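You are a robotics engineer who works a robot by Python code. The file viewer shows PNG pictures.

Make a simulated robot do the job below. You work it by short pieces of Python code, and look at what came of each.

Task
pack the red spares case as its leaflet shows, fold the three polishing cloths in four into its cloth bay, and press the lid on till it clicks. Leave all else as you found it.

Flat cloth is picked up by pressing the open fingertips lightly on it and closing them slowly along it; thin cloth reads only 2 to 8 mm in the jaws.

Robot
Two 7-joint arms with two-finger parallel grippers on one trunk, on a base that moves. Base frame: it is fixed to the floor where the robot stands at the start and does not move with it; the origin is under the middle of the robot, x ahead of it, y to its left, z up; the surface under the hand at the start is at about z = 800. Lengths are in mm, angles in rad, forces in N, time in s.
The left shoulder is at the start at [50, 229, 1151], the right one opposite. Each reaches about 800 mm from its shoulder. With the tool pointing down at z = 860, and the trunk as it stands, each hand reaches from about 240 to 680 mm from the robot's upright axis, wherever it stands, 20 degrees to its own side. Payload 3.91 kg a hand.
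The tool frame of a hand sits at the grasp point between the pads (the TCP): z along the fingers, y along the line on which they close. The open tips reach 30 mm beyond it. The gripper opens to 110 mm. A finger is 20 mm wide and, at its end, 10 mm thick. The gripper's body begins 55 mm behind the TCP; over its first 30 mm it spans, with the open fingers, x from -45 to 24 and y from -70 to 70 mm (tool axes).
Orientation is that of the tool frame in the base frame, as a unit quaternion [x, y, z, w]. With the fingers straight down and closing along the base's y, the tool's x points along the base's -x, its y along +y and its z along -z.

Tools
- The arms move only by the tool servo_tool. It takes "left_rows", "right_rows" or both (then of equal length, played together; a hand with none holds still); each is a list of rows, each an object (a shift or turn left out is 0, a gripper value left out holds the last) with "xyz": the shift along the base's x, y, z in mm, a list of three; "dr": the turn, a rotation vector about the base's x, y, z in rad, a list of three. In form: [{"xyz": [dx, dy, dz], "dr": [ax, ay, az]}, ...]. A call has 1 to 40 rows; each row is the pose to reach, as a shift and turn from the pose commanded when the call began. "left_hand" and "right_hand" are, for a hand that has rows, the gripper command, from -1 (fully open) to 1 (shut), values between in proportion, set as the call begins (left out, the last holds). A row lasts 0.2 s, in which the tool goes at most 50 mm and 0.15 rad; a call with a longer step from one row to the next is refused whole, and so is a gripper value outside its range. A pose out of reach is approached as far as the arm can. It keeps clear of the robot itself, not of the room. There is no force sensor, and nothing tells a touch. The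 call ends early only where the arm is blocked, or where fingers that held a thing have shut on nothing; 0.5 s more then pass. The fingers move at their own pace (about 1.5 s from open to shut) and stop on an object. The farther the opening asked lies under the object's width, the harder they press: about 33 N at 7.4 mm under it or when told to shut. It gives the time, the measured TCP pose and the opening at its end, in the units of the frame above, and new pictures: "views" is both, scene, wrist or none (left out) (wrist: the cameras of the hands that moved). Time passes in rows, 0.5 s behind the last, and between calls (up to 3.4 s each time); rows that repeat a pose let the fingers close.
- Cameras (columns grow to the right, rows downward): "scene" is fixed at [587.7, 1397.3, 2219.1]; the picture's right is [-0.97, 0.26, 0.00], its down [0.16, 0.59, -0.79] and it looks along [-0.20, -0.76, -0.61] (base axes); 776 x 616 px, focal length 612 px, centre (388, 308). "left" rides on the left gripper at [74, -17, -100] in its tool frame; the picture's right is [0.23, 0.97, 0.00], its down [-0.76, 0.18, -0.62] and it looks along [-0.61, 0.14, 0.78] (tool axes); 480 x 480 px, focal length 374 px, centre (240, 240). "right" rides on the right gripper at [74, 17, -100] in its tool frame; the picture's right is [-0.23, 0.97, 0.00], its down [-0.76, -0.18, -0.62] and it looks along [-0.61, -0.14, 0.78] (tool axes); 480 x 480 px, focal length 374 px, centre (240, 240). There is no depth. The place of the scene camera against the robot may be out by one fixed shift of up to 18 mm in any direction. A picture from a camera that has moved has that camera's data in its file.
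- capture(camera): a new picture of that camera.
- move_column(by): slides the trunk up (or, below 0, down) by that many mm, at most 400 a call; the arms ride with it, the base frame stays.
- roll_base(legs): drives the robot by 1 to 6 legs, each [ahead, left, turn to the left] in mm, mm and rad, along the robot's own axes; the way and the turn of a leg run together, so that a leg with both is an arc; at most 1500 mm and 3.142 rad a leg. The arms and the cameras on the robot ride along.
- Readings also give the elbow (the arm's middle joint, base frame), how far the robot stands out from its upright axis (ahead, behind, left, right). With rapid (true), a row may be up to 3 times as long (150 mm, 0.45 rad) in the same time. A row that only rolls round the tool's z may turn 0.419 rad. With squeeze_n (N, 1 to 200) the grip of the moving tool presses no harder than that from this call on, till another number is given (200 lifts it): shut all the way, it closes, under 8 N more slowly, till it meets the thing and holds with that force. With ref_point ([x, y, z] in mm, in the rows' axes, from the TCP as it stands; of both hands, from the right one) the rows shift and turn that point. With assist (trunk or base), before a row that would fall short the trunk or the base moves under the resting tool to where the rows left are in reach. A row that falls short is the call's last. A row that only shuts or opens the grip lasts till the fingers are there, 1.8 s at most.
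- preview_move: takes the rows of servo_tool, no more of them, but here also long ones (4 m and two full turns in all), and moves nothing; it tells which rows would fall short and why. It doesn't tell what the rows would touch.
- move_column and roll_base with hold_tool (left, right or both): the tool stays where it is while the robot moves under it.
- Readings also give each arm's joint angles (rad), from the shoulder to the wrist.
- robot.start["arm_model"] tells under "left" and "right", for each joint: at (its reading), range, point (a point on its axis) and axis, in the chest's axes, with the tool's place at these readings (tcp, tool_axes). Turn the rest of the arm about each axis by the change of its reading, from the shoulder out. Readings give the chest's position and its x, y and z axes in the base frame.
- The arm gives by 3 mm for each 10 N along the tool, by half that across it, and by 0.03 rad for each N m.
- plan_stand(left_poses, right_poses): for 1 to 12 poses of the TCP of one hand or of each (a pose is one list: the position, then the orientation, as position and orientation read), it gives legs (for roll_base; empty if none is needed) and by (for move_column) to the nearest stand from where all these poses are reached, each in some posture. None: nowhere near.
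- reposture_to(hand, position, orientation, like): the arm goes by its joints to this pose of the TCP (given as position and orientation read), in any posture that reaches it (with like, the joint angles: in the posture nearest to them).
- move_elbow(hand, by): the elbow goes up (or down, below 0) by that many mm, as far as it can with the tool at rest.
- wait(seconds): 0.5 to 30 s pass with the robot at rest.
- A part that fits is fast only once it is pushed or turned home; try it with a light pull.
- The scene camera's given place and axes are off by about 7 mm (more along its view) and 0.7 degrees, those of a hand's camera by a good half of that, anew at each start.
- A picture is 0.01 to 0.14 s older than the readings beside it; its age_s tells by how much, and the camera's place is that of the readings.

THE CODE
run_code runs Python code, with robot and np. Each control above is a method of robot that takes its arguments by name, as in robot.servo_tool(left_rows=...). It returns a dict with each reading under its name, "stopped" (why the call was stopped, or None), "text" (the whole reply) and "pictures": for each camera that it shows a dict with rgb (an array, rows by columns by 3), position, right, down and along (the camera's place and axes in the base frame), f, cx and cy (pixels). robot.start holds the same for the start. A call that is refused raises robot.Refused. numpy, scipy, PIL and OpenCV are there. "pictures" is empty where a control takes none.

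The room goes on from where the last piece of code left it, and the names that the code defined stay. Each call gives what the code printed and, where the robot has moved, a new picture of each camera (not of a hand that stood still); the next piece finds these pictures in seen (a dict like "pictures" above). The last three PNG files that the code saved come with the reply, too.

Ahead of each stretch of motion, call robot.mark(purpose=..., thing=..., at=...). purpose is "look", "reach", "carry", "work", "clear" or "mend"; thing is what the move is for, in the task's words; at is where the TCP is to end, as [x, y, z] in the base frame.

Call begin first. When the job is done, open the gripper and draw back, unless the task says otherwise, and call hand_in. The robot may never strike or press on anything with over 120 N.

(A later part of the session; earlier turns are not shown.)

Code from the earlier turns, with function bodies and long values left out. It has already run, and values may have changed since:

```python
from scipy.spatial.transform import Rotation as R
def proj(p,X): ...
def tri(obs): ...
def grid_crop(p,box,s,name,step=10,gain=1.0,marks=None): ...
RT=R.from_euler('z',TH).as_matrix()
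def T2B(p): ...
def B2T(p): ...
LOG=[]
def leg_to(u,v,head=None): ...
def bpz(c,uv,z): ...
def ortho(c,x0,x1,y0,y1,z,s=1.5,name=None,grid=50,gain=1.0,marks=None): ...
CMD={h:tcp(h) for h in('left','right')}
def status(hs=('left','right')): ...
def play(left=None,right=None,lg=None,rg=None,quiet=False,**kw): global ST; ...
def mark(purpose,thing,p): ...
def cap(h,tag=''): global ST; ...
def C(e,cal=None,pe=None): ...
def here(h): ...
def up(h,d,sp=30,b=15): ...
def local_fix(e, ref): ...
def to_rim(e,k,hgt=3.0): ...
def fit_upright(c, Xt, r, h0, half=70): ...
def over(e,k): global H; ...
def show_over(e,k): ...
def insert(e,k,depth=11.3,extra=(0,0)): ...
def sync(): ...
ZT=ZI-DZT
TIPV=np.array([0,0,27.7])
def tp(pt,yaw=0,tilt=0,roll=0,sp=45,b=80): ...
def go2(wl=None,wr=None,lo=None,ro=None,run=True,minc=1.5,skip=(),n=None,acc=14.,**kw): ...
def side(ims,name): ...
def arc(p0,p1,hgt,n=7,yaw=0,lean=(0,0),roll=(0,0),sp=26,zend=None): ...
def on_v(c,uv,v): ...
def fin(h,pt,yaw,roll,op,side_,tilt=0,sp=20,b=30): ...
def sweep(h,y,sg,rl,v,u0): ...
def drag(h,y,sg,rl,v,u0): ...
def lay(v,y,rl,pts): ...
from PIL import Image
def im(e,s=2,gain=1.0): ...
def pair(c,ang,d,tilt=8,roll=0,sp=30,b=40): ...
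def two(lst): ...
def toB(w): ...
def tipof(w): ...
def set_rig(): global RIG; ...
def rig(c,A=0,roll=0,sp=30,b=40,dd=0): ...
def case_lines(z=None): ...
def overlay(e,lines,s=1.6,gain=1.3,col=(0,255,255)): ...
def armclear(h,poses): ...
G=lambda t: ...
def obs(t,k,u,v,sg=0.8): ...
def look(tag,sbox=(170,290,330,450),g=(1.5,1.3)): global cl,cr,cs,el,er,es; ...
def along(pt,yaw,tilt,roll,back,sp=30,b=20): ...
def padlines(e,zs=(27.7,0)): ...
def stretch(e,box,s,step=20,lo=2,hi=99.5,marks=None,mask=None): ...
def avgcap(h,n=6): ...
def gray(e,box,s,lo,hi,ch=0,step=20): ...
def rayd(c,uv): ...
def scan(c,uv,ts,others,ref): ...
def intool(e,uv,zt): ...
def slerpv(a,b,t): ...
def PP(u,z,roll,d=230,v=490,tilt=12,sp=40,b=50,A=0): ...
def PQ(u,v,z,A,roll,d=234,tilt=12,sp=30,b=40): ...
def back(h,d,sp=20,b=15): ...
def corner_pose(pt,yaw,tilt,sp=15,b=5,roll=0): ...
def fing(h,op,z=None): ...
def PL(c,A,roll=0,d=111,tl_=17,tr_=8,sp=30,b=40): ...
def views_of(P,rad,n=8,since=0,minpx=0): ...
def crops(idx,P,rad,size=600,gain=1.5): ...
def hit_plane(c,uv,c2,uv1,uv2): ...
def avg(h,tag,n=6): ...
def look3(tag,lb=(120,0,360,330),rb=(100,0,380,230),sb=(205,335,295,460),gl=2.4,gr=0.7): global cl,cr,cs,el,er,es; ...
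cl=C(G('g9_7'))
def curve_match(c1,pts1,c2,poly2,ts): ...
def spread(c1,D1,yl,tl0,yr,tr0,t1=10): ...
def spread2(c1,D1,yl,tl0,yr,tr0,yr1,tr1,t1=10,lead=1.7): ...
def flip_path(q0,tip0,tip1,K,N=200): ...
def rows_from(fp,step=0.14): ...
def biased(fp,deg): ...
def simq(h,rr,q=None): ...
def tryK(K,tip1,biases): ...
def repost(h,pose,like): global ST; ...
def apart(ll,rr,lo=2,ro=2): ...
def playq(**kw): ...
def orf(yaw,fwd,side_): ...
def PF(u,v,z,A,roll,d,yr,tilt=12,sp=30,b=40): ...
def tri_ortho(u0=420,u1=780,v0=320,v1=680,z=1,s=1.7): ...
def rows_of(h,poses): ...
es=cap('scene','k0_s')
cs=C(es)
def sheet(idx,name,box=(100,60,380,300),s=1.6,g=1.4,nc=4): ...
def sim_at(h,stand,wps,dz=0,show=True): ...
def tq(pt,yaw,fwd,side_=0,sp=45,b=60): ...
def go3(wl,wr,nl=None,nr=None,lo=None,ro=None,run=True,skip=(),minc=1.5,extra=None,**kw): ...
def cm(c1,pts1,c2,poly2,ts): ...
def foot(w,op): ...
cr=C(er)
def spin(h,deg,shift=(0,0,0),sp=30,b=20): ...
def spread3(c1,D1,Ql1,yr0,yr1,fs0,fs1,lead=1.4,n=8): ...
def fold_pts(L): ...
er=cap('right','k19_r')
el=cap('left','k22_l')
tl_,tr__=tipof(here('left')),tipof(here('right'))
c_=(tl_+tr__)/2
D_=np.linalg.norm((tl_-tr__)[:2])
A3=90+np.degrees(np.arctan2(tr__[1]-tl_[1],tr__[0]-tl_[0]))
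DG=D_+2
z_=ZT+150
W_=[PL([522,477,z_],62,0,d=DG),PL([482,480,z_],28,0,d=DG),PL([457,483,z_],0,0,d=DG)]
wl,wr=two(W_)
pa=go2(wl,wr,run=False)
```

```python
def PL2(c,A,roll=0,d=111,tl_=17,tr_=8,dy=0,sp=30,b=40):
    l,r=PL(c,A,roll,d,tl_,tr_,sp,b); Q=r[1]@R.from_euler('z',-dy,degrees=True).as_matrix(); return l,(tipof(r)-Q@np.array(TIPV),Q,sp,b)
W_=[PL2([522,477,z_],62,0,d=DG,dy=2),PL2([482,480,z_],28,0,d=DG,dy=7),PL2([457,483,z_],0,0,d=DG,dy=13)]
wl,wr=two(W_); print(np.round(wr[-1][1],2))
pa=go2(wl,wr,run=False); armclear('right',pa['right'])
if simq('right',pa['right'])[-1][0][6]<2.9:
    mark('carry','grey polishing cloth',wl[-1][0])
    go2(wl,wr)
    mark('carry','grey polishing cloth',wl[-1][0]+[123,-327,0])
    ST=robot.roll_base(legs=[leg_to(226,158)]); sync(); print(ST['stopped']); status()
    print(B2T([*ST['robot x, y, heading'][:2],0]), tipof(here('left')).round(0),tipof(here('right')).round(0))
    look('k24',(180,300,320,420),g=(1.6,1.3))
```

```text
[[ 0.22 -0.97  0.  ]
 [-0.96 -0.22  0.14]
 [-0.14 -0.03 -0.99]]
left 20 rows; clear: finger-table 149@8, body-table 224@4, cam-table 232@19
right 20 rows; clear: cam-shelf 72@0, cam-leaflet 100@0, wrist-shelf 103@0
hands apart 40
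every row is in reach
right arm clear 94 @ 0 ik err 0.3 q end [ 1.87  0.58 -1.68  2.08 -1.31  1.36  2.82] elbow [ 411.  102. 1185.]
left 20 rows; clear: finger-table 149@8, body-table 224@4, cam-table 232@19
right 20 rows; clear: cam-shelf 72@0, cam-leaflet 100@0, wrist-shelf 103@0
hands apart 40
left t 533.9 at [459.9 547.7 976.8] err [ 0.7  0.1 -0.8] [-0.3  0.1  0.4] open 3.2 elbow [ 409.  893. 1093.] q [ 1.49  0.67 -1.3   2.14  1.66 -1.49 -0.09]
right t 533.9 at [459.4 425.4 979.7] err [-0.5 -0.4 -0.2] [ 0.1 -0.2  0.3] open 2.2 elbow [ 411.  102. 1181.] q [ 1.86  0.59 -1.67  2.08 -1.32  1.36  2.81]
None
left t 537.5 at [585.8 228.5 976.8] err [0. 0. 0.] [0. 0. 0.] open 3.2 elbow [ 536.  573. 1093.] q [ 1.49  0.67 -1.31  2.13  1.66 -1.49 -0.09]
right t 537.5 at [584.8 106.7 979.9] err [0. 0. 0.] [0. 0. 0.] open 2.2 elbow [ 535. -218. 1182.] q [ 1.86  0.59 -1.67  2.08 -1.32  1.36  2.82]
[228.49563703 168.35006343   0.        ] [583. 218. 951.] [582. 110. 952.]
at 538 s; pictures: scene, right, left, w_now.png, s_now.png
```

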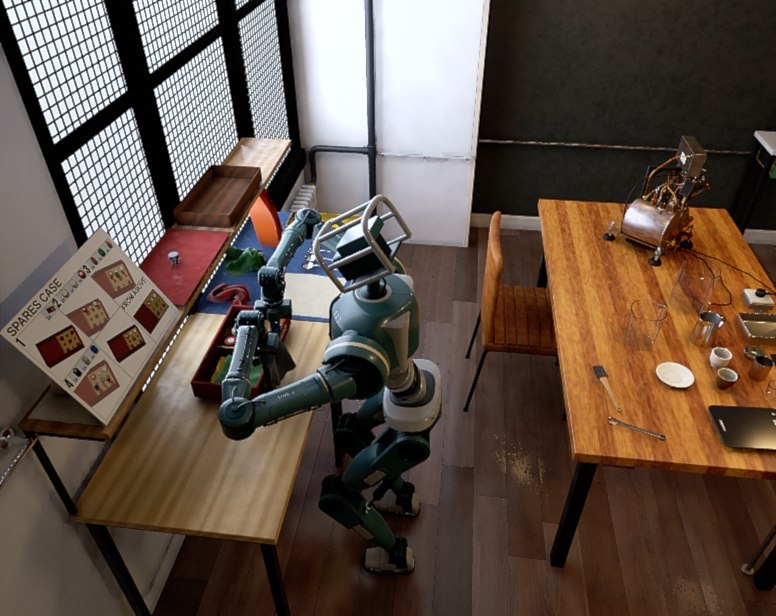

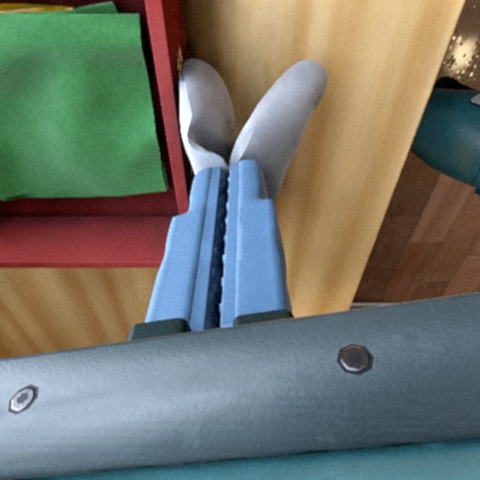

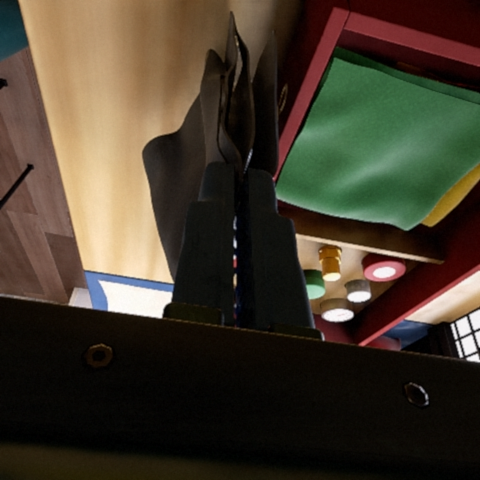

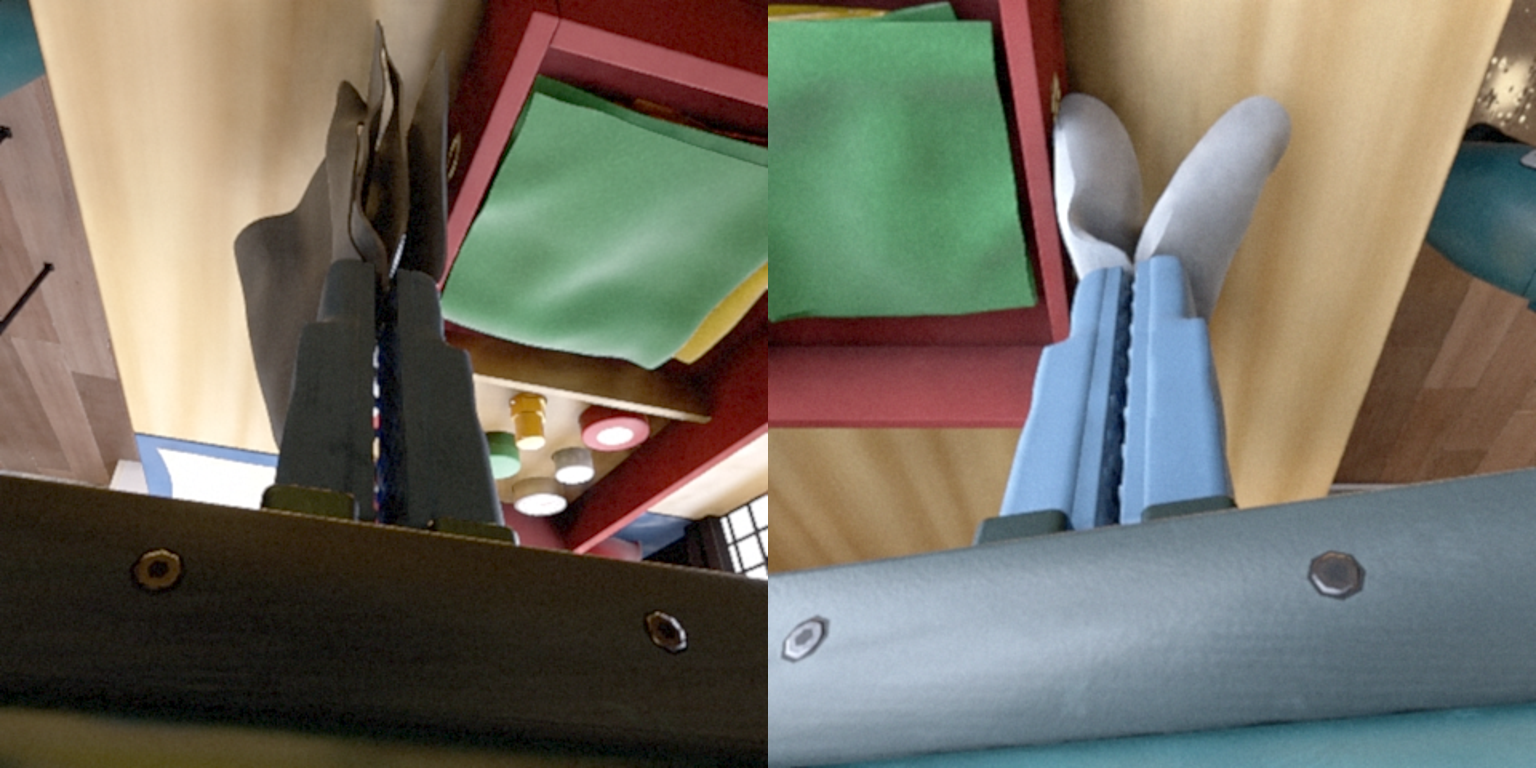

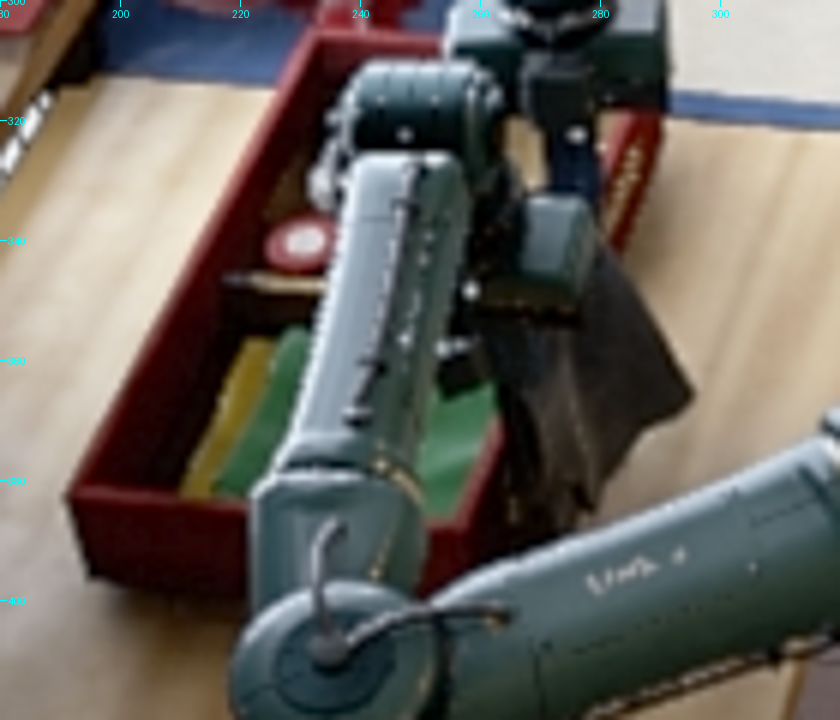

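```python
for nm,o in [('nearL',[(cl,335,57),(cr,166,190)]),('nearR',[(cl,276,198),(cr,139,13)])]:
    X,r_=tri(o); print(nm,X.round(1),r_)
c5,c6=C(LOG[375]),C(LOG[376])
X,r_=tri([(cl,407,230),(c5,245,203),(c6,153,42)]); print('farR',X.round(1),r_)
W_=[PL2([628,156,924],0,0,d=DG,tr_=12,dy=9),PL2([675,153,894],0,3,d=DG,tr_=15,dy=5),PL2([712,152,869],0,0,d=DG,tr_=18,dy=2),PL2([738,152,855],0,-7,d=DG,tr_=20,sp=22),PL2([759,152,845],0,-12,d=DG,tr_=20,sp=18)]
wl,wr=two(W_)
pa=go2(wl,wr,run=False); armclear('left',pa['left']); armclear('right',pa['right'])
print(np.round([q[6] for q,e in simq('right',pa['right'])],2))
```

```text
nearL [639.9 214.2 823.3] [array([0.5, 0.2]), array([ 0.4, -0.1])]
nearR [638.9  85.8 827.8] [array([-3.1, -1.1]), array([-5.3,  0.8])]
farR [771.5  84.4 833.7] [array([ 2.9, -0.1]), array([-5.2, -1. ]), array([-4.4,  1.8])]
left 10 rows; clear: finger-wL 24@9, finger-floor 26@9, wrist-shelf 34@7
right 10 rows; clear: finger-floor 26@9, finger-div 26@9, body-wB 32@9
hands apart 43
every row is in reach
left arm clear 28 @ 7 ik err 0.0 q end [ 1.37  0.3  -1.4   1.09  1.7  -1.52 -0.82] elbow [ 577.  468. 1050.]
right arm clear 28 @ 6 ik err 0.0 q end [ 1.51  0.38 -1.68  1.11 -1.16  1.38  2.19] elbow [ 572. -159. 1088.]
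[2.8  2.75 2.71 2.68 2.63 2.53 2.43 2.34 2.25 2.19]
at 538 s; pictures: scene
```

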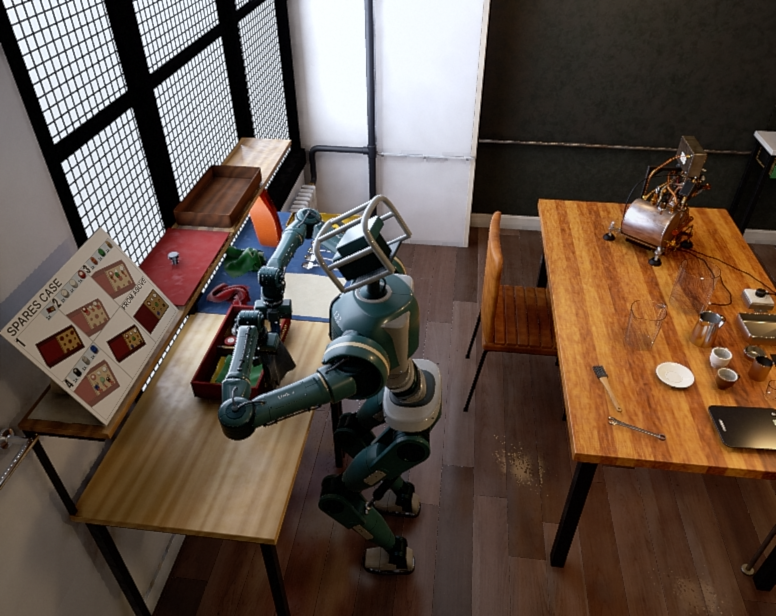

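```python
W_[-1]=PL2([759,152,843],0,-12,d=DG,tr_=20,sp=18); wl,wr=two(W_)
mark('carry','grey polishing cloth',wl[-1][0])
go2(wl,wr,n=15)
look('k25',(180,300,320,420),g=(1.8,1.4))
```

```text
left 15 rows; clear: finger-wL 24@14, finger-floor 24@14, body-wB 32@14
right 15 rows; clear: finger-floor 24@14, finger-div 25@14, body-wB 30@14
hands apart 42
left t 541.9 at [766.2 217.  868.8] err [-0.8 -0.4  0.1] [ 0.3 -0.2 -0.1] open 3.2 elbow [ 577.  467. 1046.] q [ 1.35  0.3  -1.37  1.09  1.67 -1.53 -0.82]
right t 541.9 at [766.9  87.  869.3] err [-1.  -0.4  0.1] [ 0.2 -0.2  0. ] open 2.2 elbow [ 571. -160. 1084.] q [ 1.49  0.38 -1.66  1.12 -1.18  1.38  2.2 ]
at 542 s; pictures: scene, right, left, w_now.png, s_now.png
```

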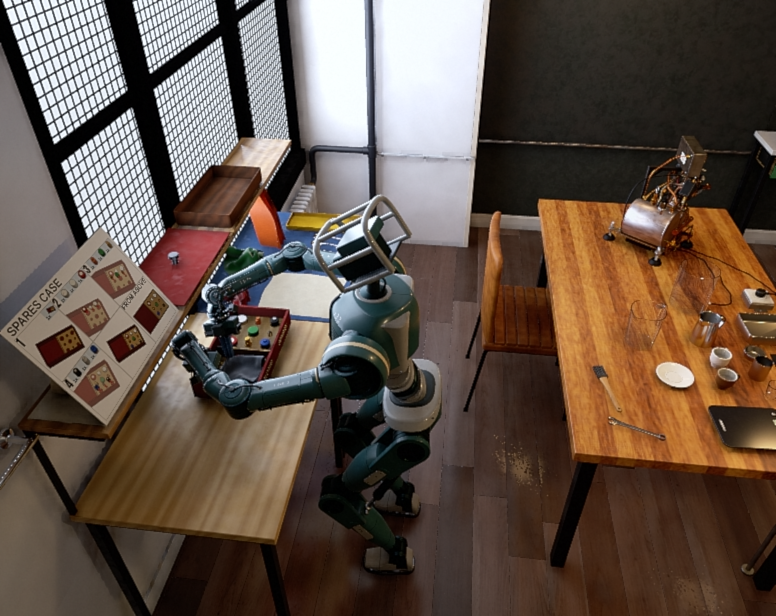

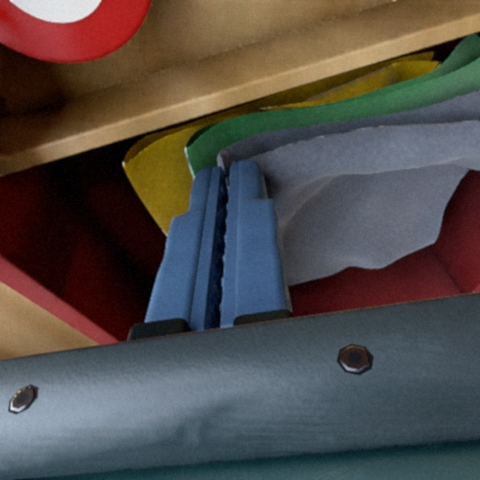

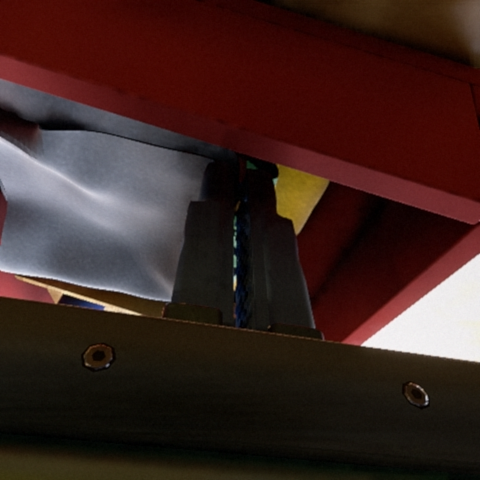

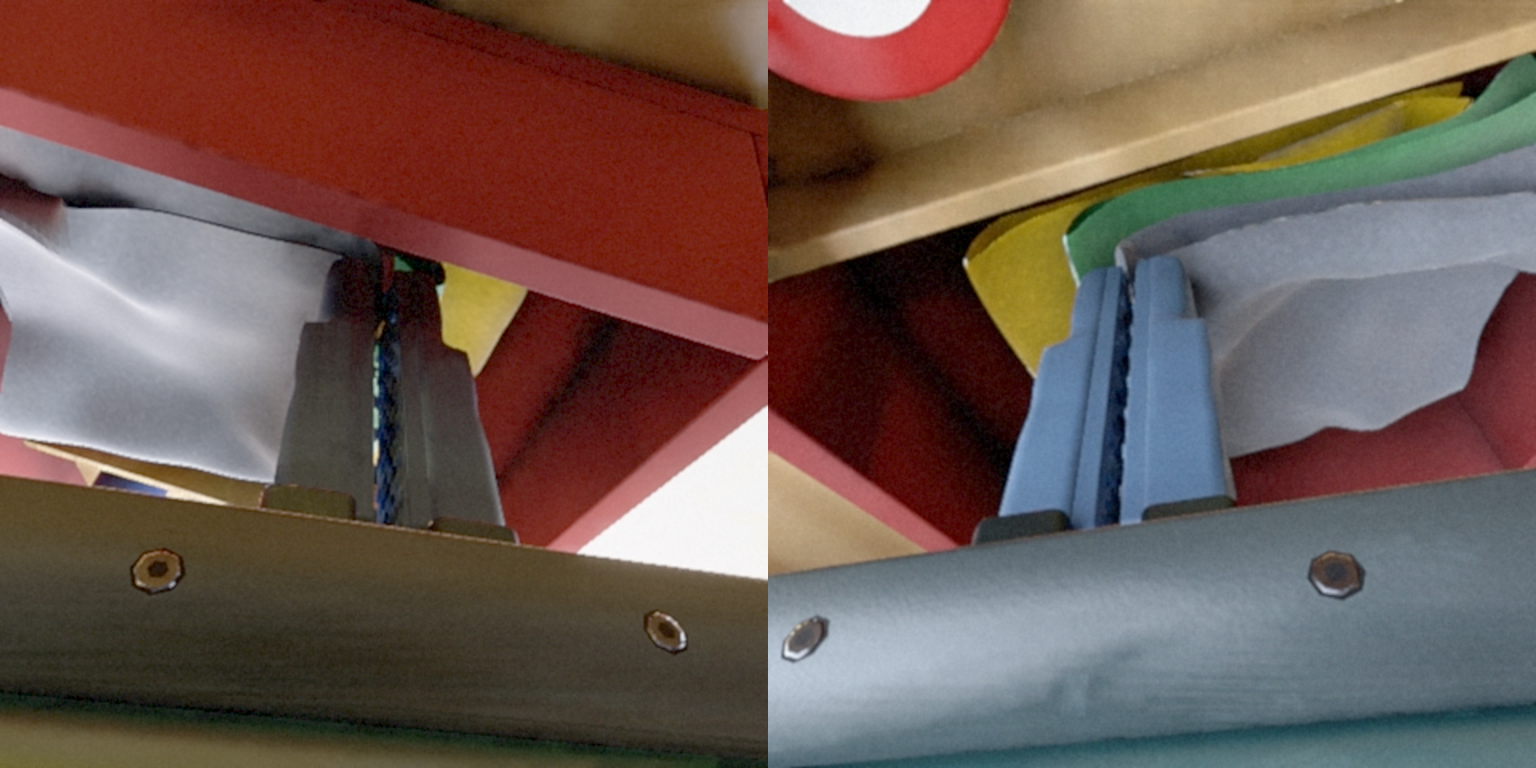

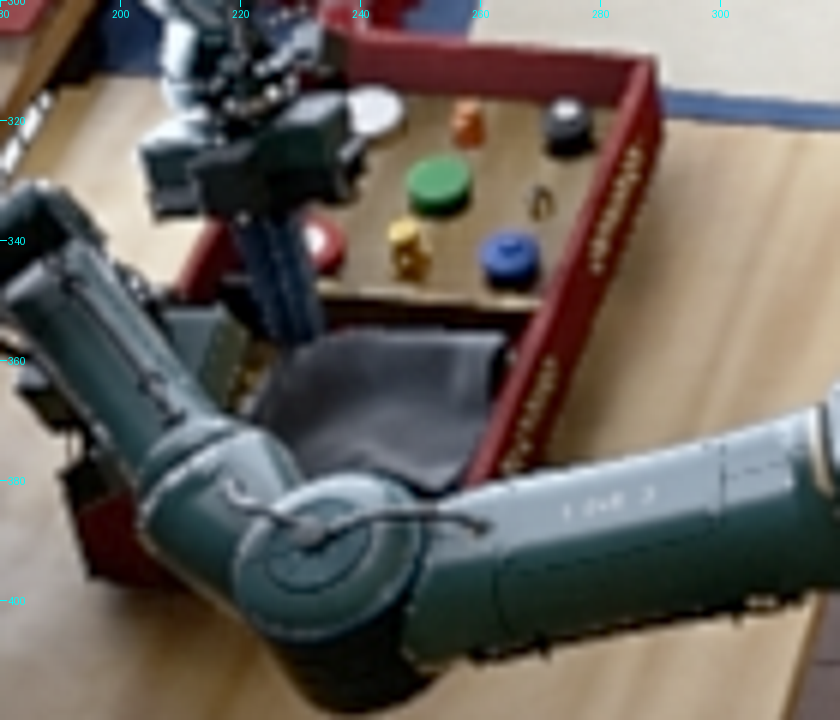

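```python
W_=[PL2([765,152,862],0,-6,d=DG,tr_=20,sp=18,b=12),PL2([757,153,882],0,10,d=DG+8,tr_=20,dy=2,sp=25),PL2([728,156,914],0,22,d=DG+24,tr_=19,dy=7),PL2([684,160,952],0,18,d=DG+44,tl_=18,tr_=17,dy=12)]
wl,wr=two(W_)
pa=go2(wl,wr,lo=16,ro=16,run=False); armclear('left',pa['left']); armclear('right',pa['right'])
print(np.round([q[6] for q,e in simq('right',pa['right'])],2))
```

```text
left 11 rows; clear: wrist-shelf 19@3, finger-wL 26@0, finger-floor 30@0
right 11 rows; clear: wrist-shelf 22@3, finger-div 28@0, finger-floor 30@0
hands apart 66
every row is in reach
left arm clear 13 @ 3 ik err 0.2 q end [ 1.49  0.71 -1.34  2.04  1.35 -1.39 -0.18] elbow [ 528.  584. 1092.]
right arm clear 14 @ 3 ik err 0.2 q end [ 1.82  0.74 -1.72  2.04 -1.63  1.14  2.74] elbow [ 511. -257. 1166.]
[2.23 2.28 2.34 2.41 2.48 2.57 2.67 2.77 2.79 2.75 2.74]
at 542 s; pictures: scene
```

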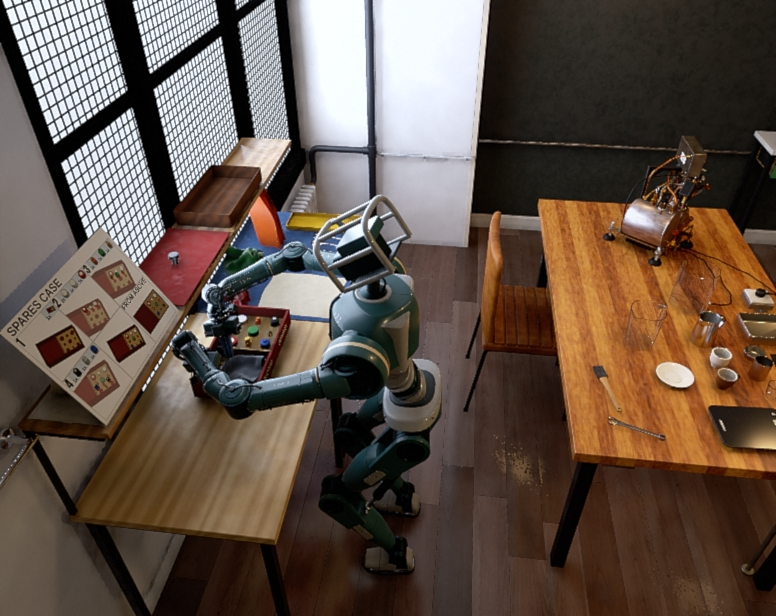

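```python
W_=[PL2([765,152,858],0,-4,d=DG,tl_=19,tr_=22,sp=18,b=12),PL2([759,153,877],0,14,d=DG+8,tl_=20,tr_=22,dy=3,sp=25),PL2([728,156,912],0,23,d=DG+24,tl_=19,tr_=20,dy=7),PL2([684,160,952],0,18,d=DG+44,tl_=18,tr_=17,dy=12)]
wl,wr=two(W_)
pa=go2(wl,wr,lo=16,ro=16,run=False); armclear('left',pa['left']); armclear('right',pa['right'])
mark('clear','grey polishing cloth',wl[-1][0])
play(left=[CMD['left']]*2,right=[CMD['right']]*2,lg=16,rg=16,quiet=True)
go2(wl,wr,n=12)
look('k26',(180,300,320,420),g=(1.8,1.4))
```

```text
left 12 rows; clear: finger-wL 24@0, finger-floor 27@0, wrist-shelf 28@3
right 12 rows; clear: finger-div 27@0, finger-floor 27@0, wrist-shelf 31@3
hands apart 68
every row is in reach
left arm clear 22 @ 3 ik err 0.2 q end [ 1.48  0.71 -1.33  2.04  1.35 -1.39 -0.18] elbow [ 528.  584. 1091.]
right arm clear 24 @ 3 ik err 0.2 q end [ 1.82  0.74 -1.72  2.04 -1.63  1.15  2.74] elbow [ 511. -257. 1165.]
left 12 rows; clear: finger-wL 24@0, finger-floor 27@0, wrist-shelf 28@3
right 12 rows; clear: finger-div 27@0, finger-floor 27@0, wrist-shelf 31@3
hands apart 68
left t 545.6 at [676.4 248.  976.7] err [-1.2  0.7 -0.2] [ 0.1 -0.2  0.3] open 16.6 elbow [ 528.  584. 1094.] q [ 1.5   0.72 -1.35  2.05  1.35 -1.38 -0.17]
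right t 545.6 at [677.8  75.8 978. ] err [-0.4 -0.5 -0.6] [0.3 0.1 0.1] open 15.8 elbow [ 510. -258. 1164.] q [ 1.82  0.75 -1.71  2.04 -1.63  1.14  2.73]
at 546 s; pictures: scene, right, left, w_now.png, s_now.png
```

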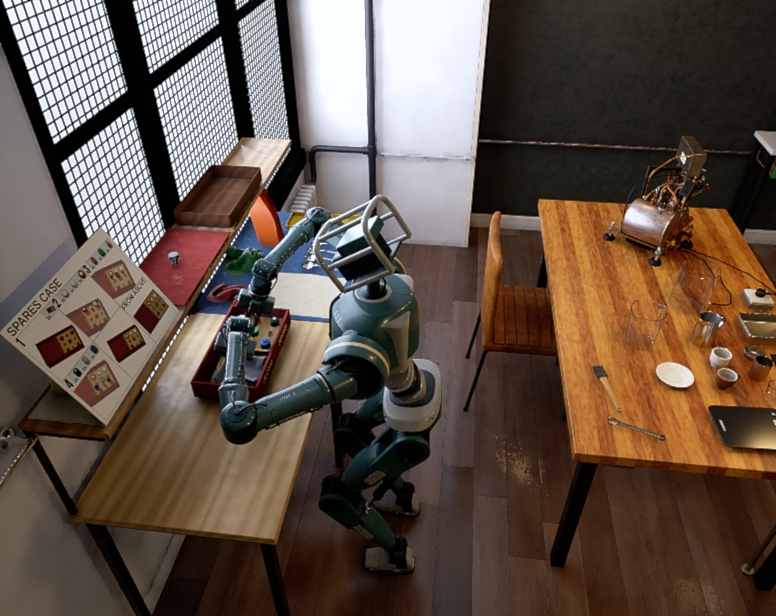

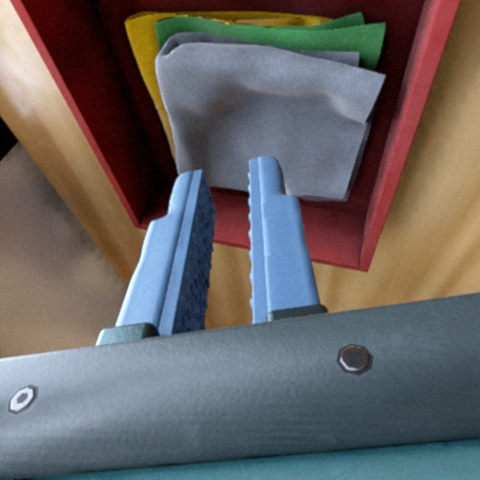

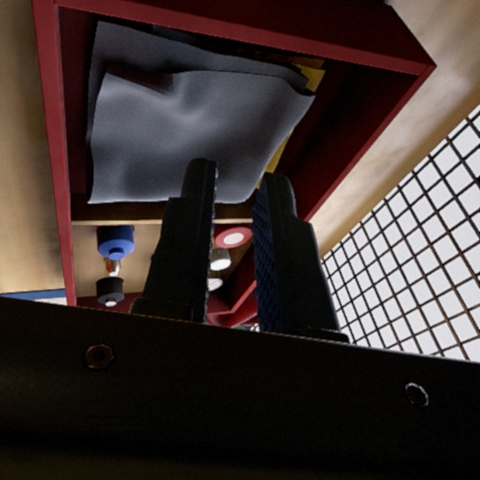

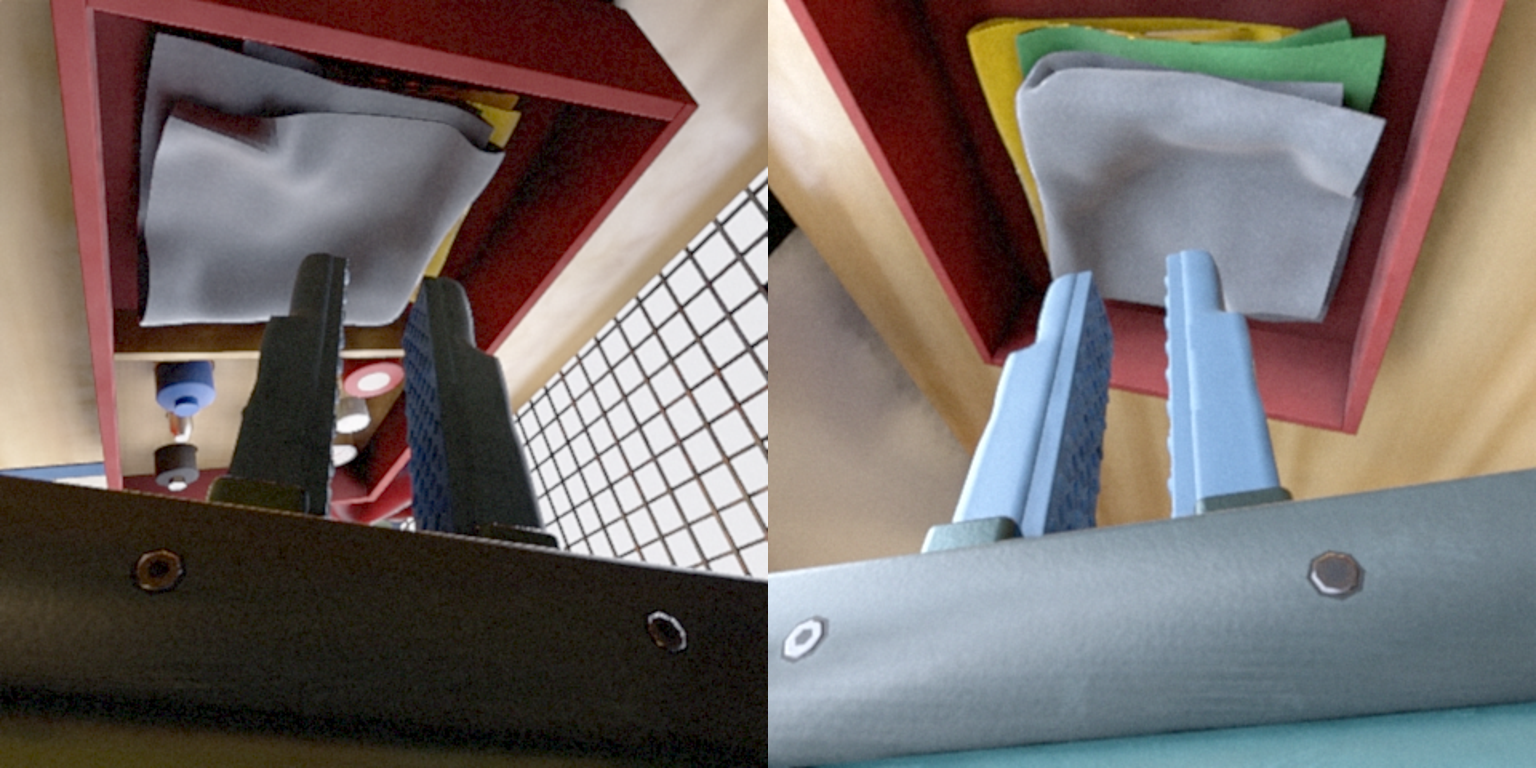

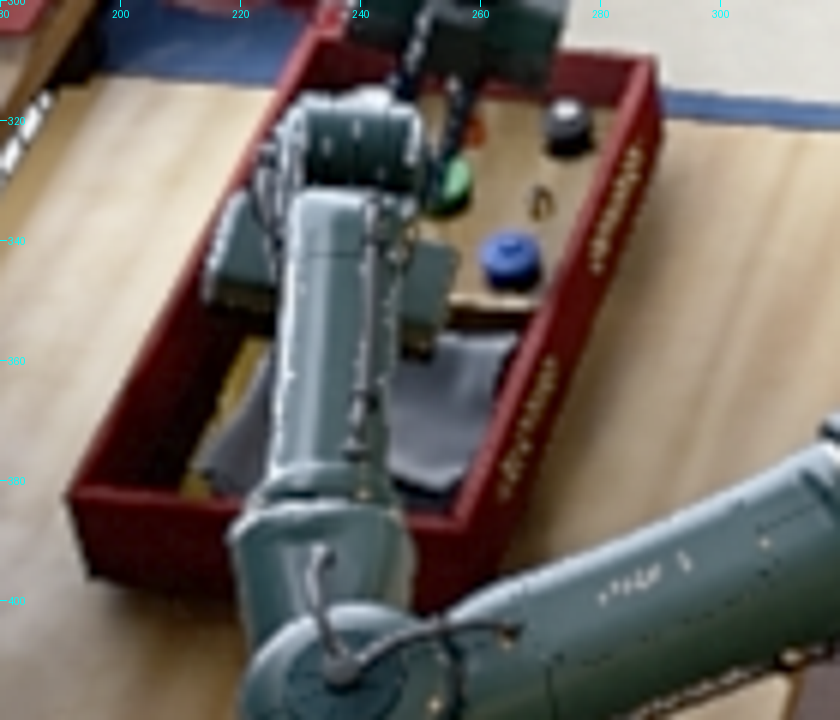

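```python
side([grid_crop(el,(70,0,340,220),3.5,None,10,gain=2.4),grid_crop(er,(130,10,400,230),3.5,None,10,gain=1.5)],'w_now.png')
side([ortho(cl,600,840,40,270,838,3.6,gain=2.2,grid=20),ortho(cr,600,840,40,270,838,3.6,gain=1.4,grid=20)],'s_now.png')
for nm,o in [('top nearL',[(cl,106,71),(cr,346,201)]),('near R',[(cl,88,203),(cr,385,74)]),('inner nearL',[(cl,98,21),(cr,349,198)])]:
    X,r_=tri(o); print(nm,X.round(1),r_)
```

```text
top nearL [643.  204.9 843.1] [array([-3.2, -0.4]), array([-2.3, -0.2])]
near R [634.5  95.5 851.5] [array([-0.4,  0. ]), array([-0.6, -0. ])]
inner nearL [640.3 221.4 824.8] [array([-1.8, -0.3]), array([-1.1, -0.1])]
at 546 s; pictures: w_now.png, s_now.png
```

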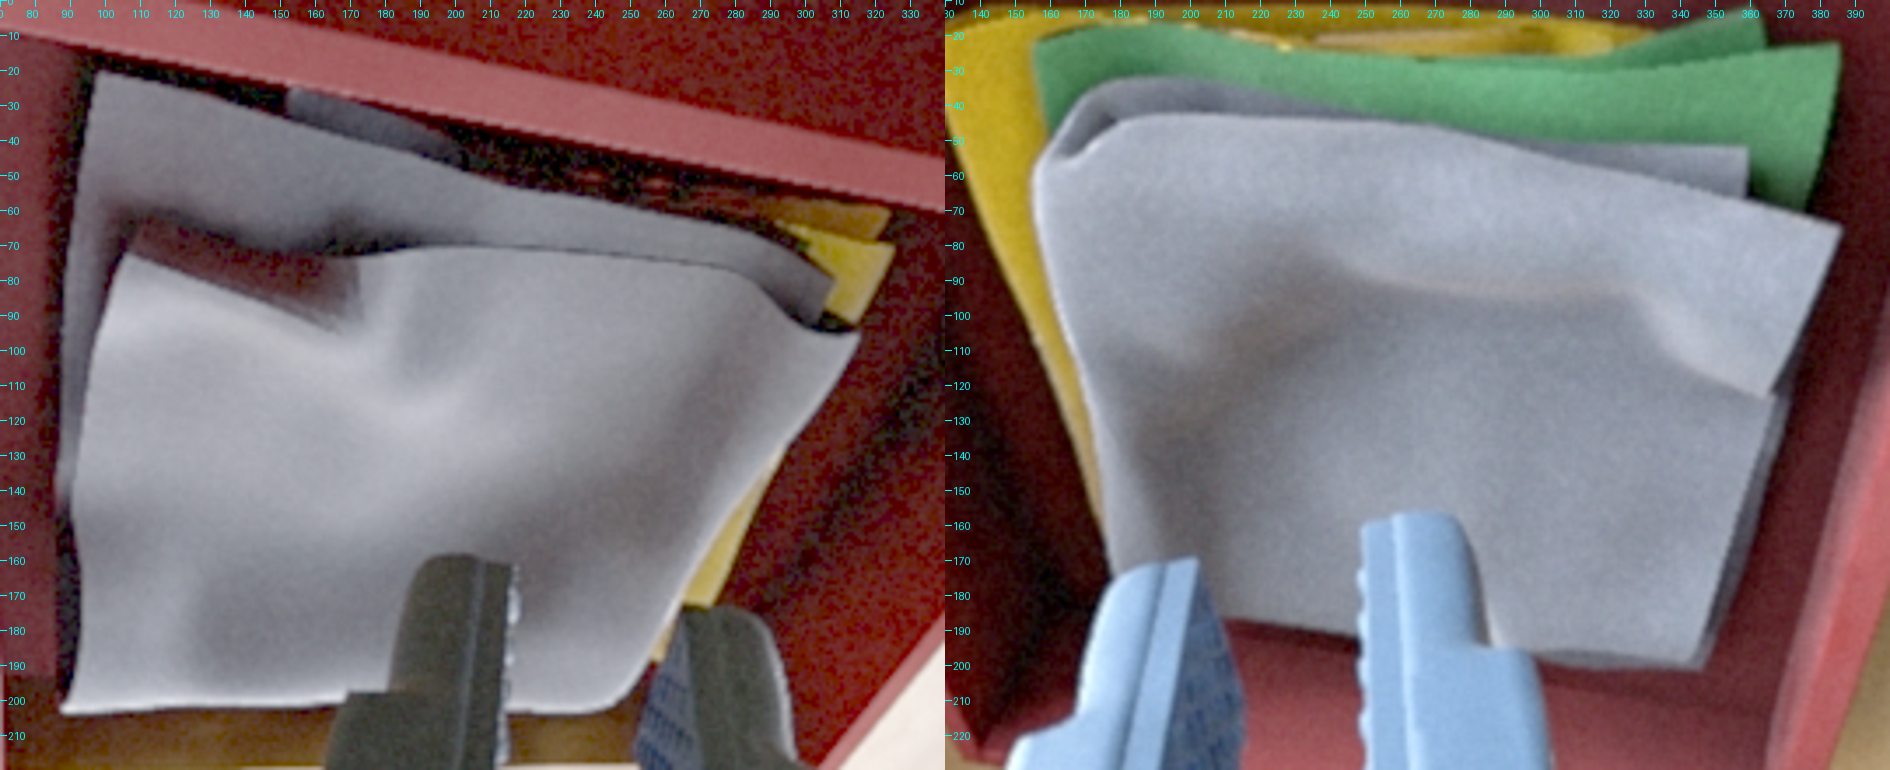

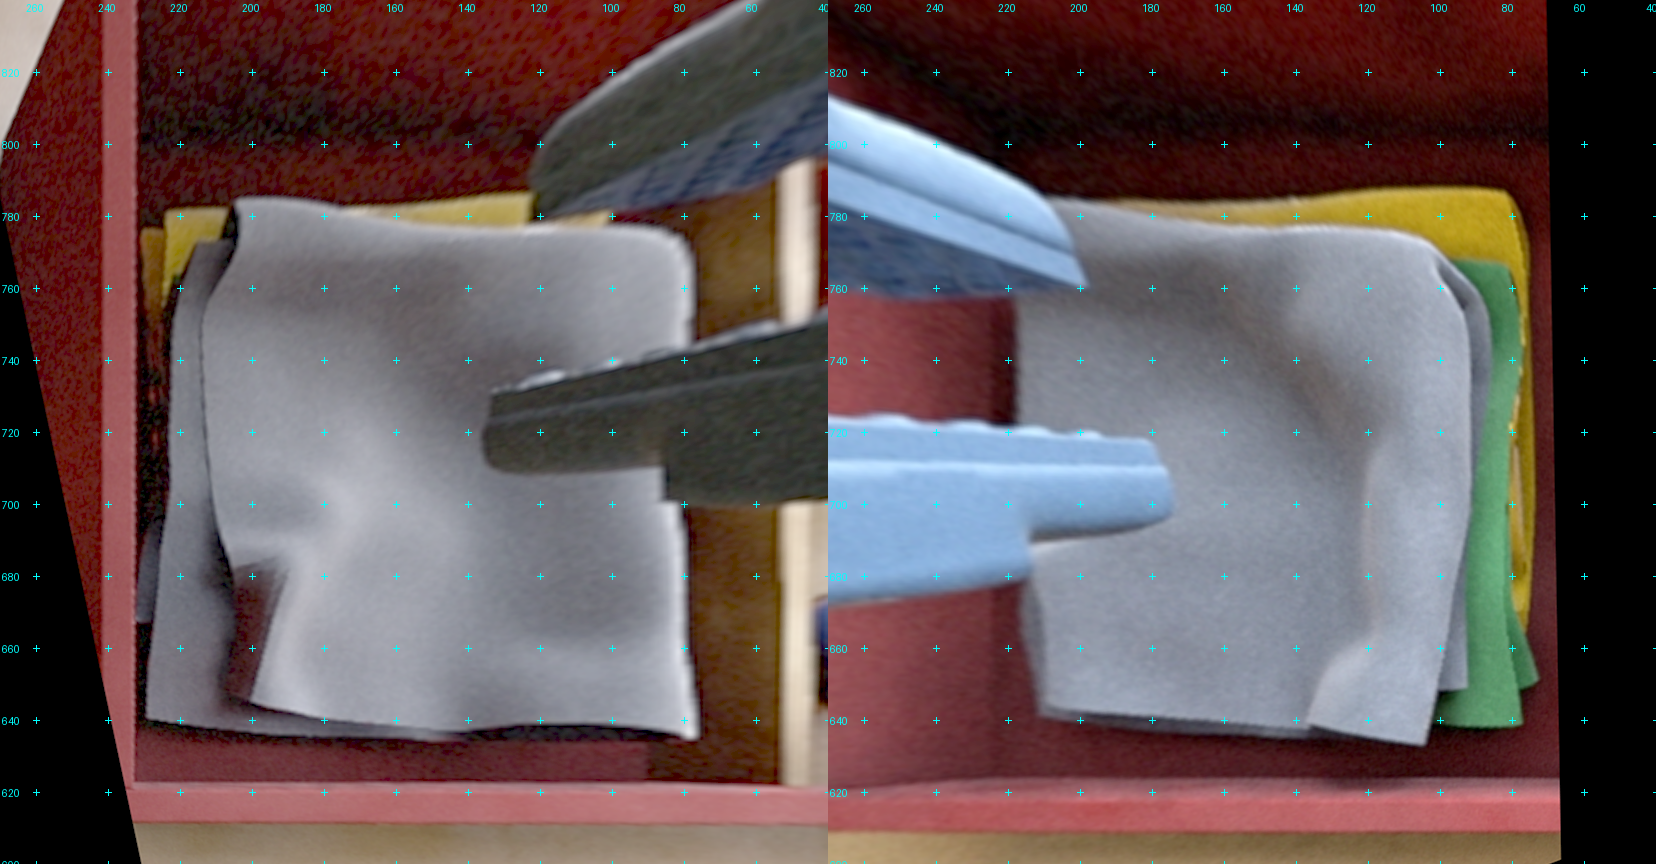

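```python
KN=np.array([893,50,1190.])
v=views_of(KN,40,n=10); print([(x[1],x[2],x[3],x[4]) for x in v])
ims=crops([x[1] for x in v][:6],KN,45,size=520,gain=1.4)
W=Image.new('RGB',(520*3,520*2))
for i,I in enumerate(ims): W.paste(I,((i%3)*520,(i//3)*520))
W.save('w_now.png')
grid_crop(es,(125,215,245,320),8,'s_now.png',10,gain=1.3)
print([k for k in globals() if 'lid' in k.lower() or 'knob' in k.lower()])
```

```text
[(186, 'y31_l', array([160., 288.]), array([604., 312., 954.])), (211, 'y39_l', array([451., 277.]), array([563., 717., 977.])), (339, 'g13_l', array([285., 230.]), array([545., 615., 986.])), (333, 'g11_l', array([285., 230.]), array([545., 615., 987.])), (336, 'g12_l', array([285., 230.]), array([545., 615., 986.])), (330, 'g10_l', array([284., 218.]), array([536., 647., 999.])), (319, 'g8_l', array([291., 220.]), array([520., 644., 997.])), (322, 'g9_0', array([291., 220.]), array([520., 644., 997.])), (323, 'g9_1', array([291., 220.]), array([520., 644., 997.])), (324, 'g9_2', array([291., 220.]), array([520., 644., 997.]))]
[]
at 546 s; pictures: w_now.png, s_now.png
```

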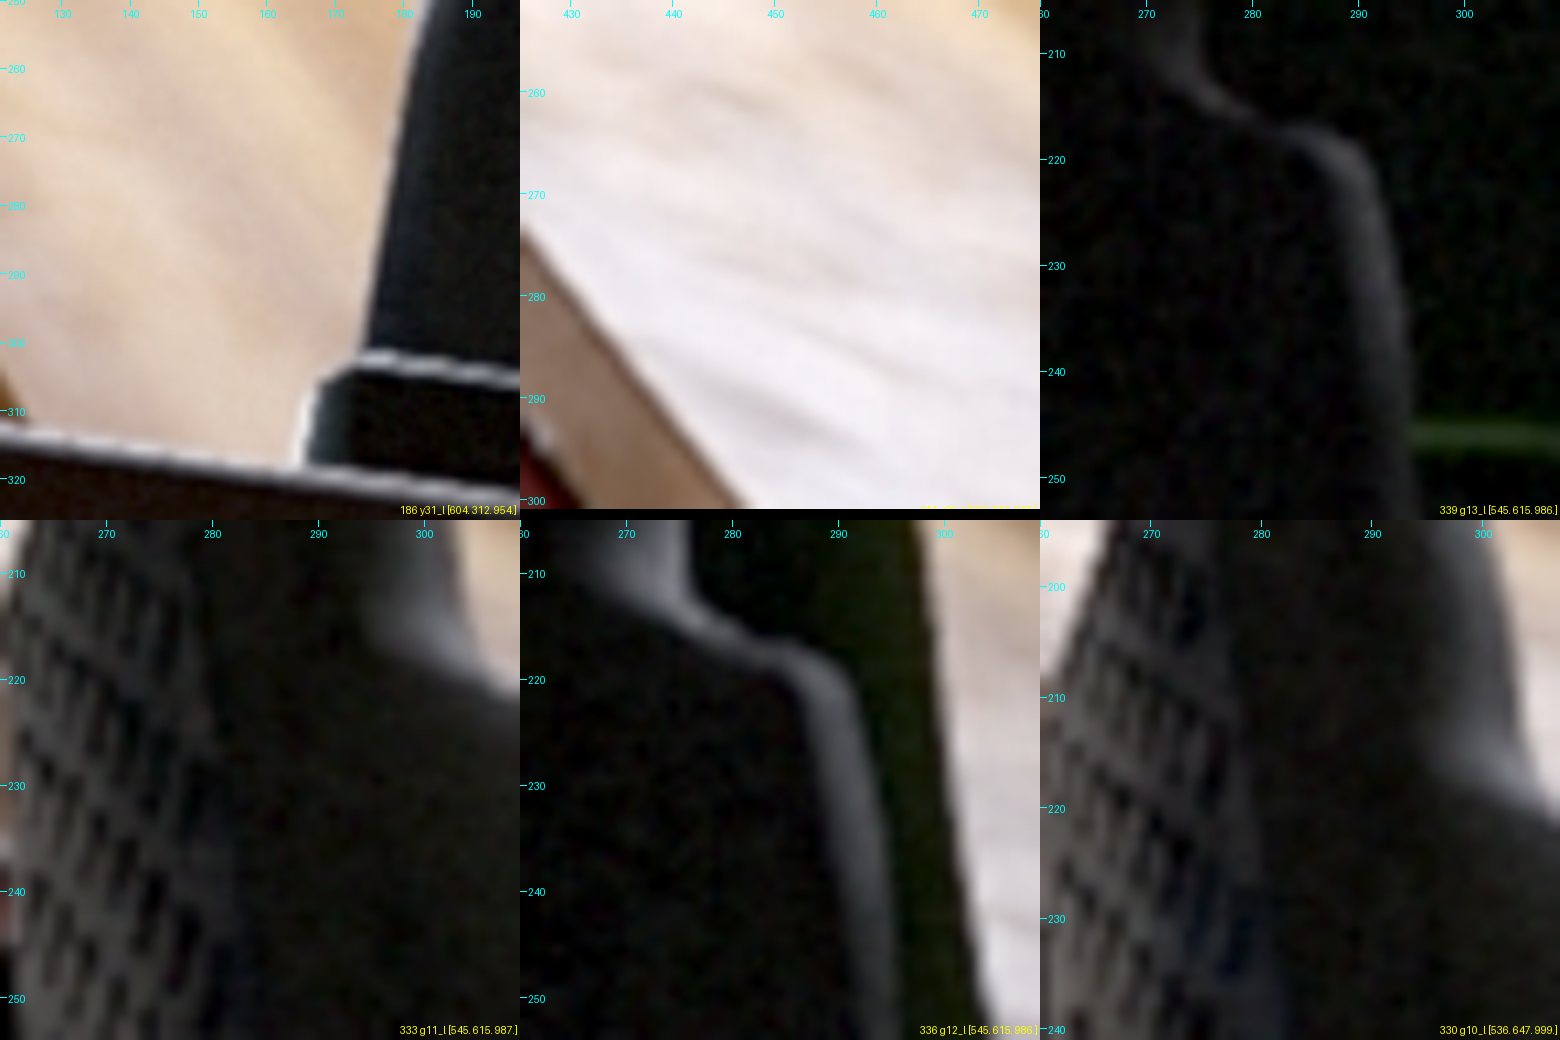

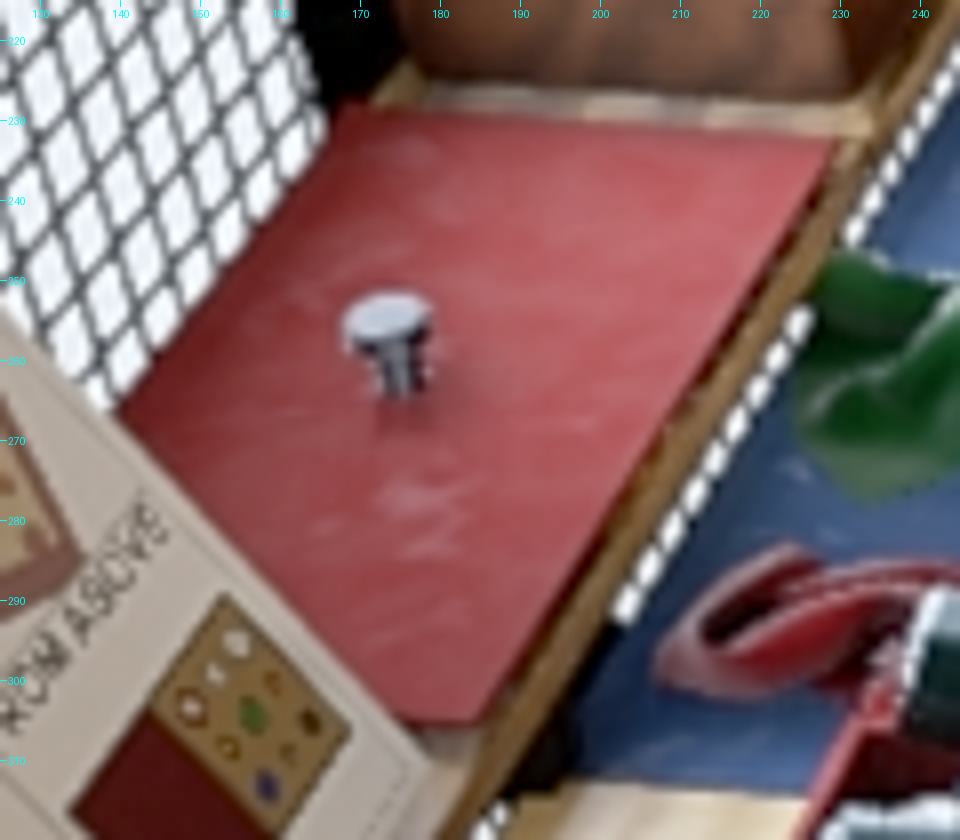

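```python
for z in (1171,):
    print('stem base',bpz(cs,np.array([174.7,262.5]),z).round(1))
    for uv in [(229.5,232.5),(184.5,305.3),(167,227.7)]: print(uv,bpz(cs,np.array(uv,float),z).round(1))
P0=np.array([893,50,1171.])
for hgt in (25,30,35,40): print(hgt,proj(cs,P0+[0,0,hgt]).round(1))
print(proj(cs,P0).round(1), proj(cs,P0+[17,0,30]).round(1),proj(cs,P0+[-17,0,30]).round(1))
def poseB(w): return [float(a) for a in T2B(w[0])]+[float(a) for a in R.from_matrix(RT@w[1]).as_quat()]
for tl in (10,18,25):
    r_=robot.plan_stand(right_poses=[poseB(tp([897,50,1176],365,tl)),poseB(tp([897,50,1210],365,tl)),poseB(tp([726,57,876],365,tl))]); print(tl,r_['text'][:300])
r_=robot.plan_stand(right_poses=[poseB(tp([700,-50,1750],365,90))]); print(r_['text'][:300])
print(robot.start['text'][:1500])
```

```text
stem base [ 899.6   44.2 1171. ]
(229.5, 232.5) [ 788.9 -149.  1171. ]
(184.5, 305.3) [ 786.9  248.9 1171. ]
(167, 227.7) [1008.3 -155.  1171. ]
25 [174.2 256.9]
30 [173.9 255.5]
35 [173.5 254.1]
40 [173.2 252.7]
[176.  263.7] [168.6 255.1] [179.2 255.9]
10 legs: [[0.0, 0.0, 1.047]]
by: 100.0
18 legs: [[0.0, 0.0, 0.524]]
by: 100.0
25 legs: [[75.0, 75.0, 0.0]]
by: 100.0
legs: [[75.0, 0.0, 0.0]]
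by: 100.0
time_s: 0.0
left_position: [348.5, 41.1, 1388.0]
left_orientation: [0.002, 1.0, -0.002, -0.001]
left_opening: 110.2
left_joint angles: [2.73, 0.11, -1.974, 1.007, 2.676, -2.016, 0.911]
left_elbow: [181.0, 244.9, 1432.8]
right_position: [403.1, -243.4, 1340.8]
right_orientation: [-0.002, 1.0, -0.004, 0.004]
right_opening: 110.2
right_joint angles: [-0.456, 2.566, 1.049, 1.253, 2.367, -2.012, 0.606]
right_elbow: [176.9, -383.0, 1389.1]
trunk travel left (down, up): [-371.0, 132.0]
robot x, y, heading: [-0.7, 1.6, -0.0]
stands out: [450.0, 300.0, 320.0, 460.0]
chest position: [0.0, 0.0, 1151.5]
chest axes: [[1.0, 0.0, 0.0], [0.0, 1.0, 0.0], [0.0, 0.0, 1.0]]
at 546 s; pictures: scene
```

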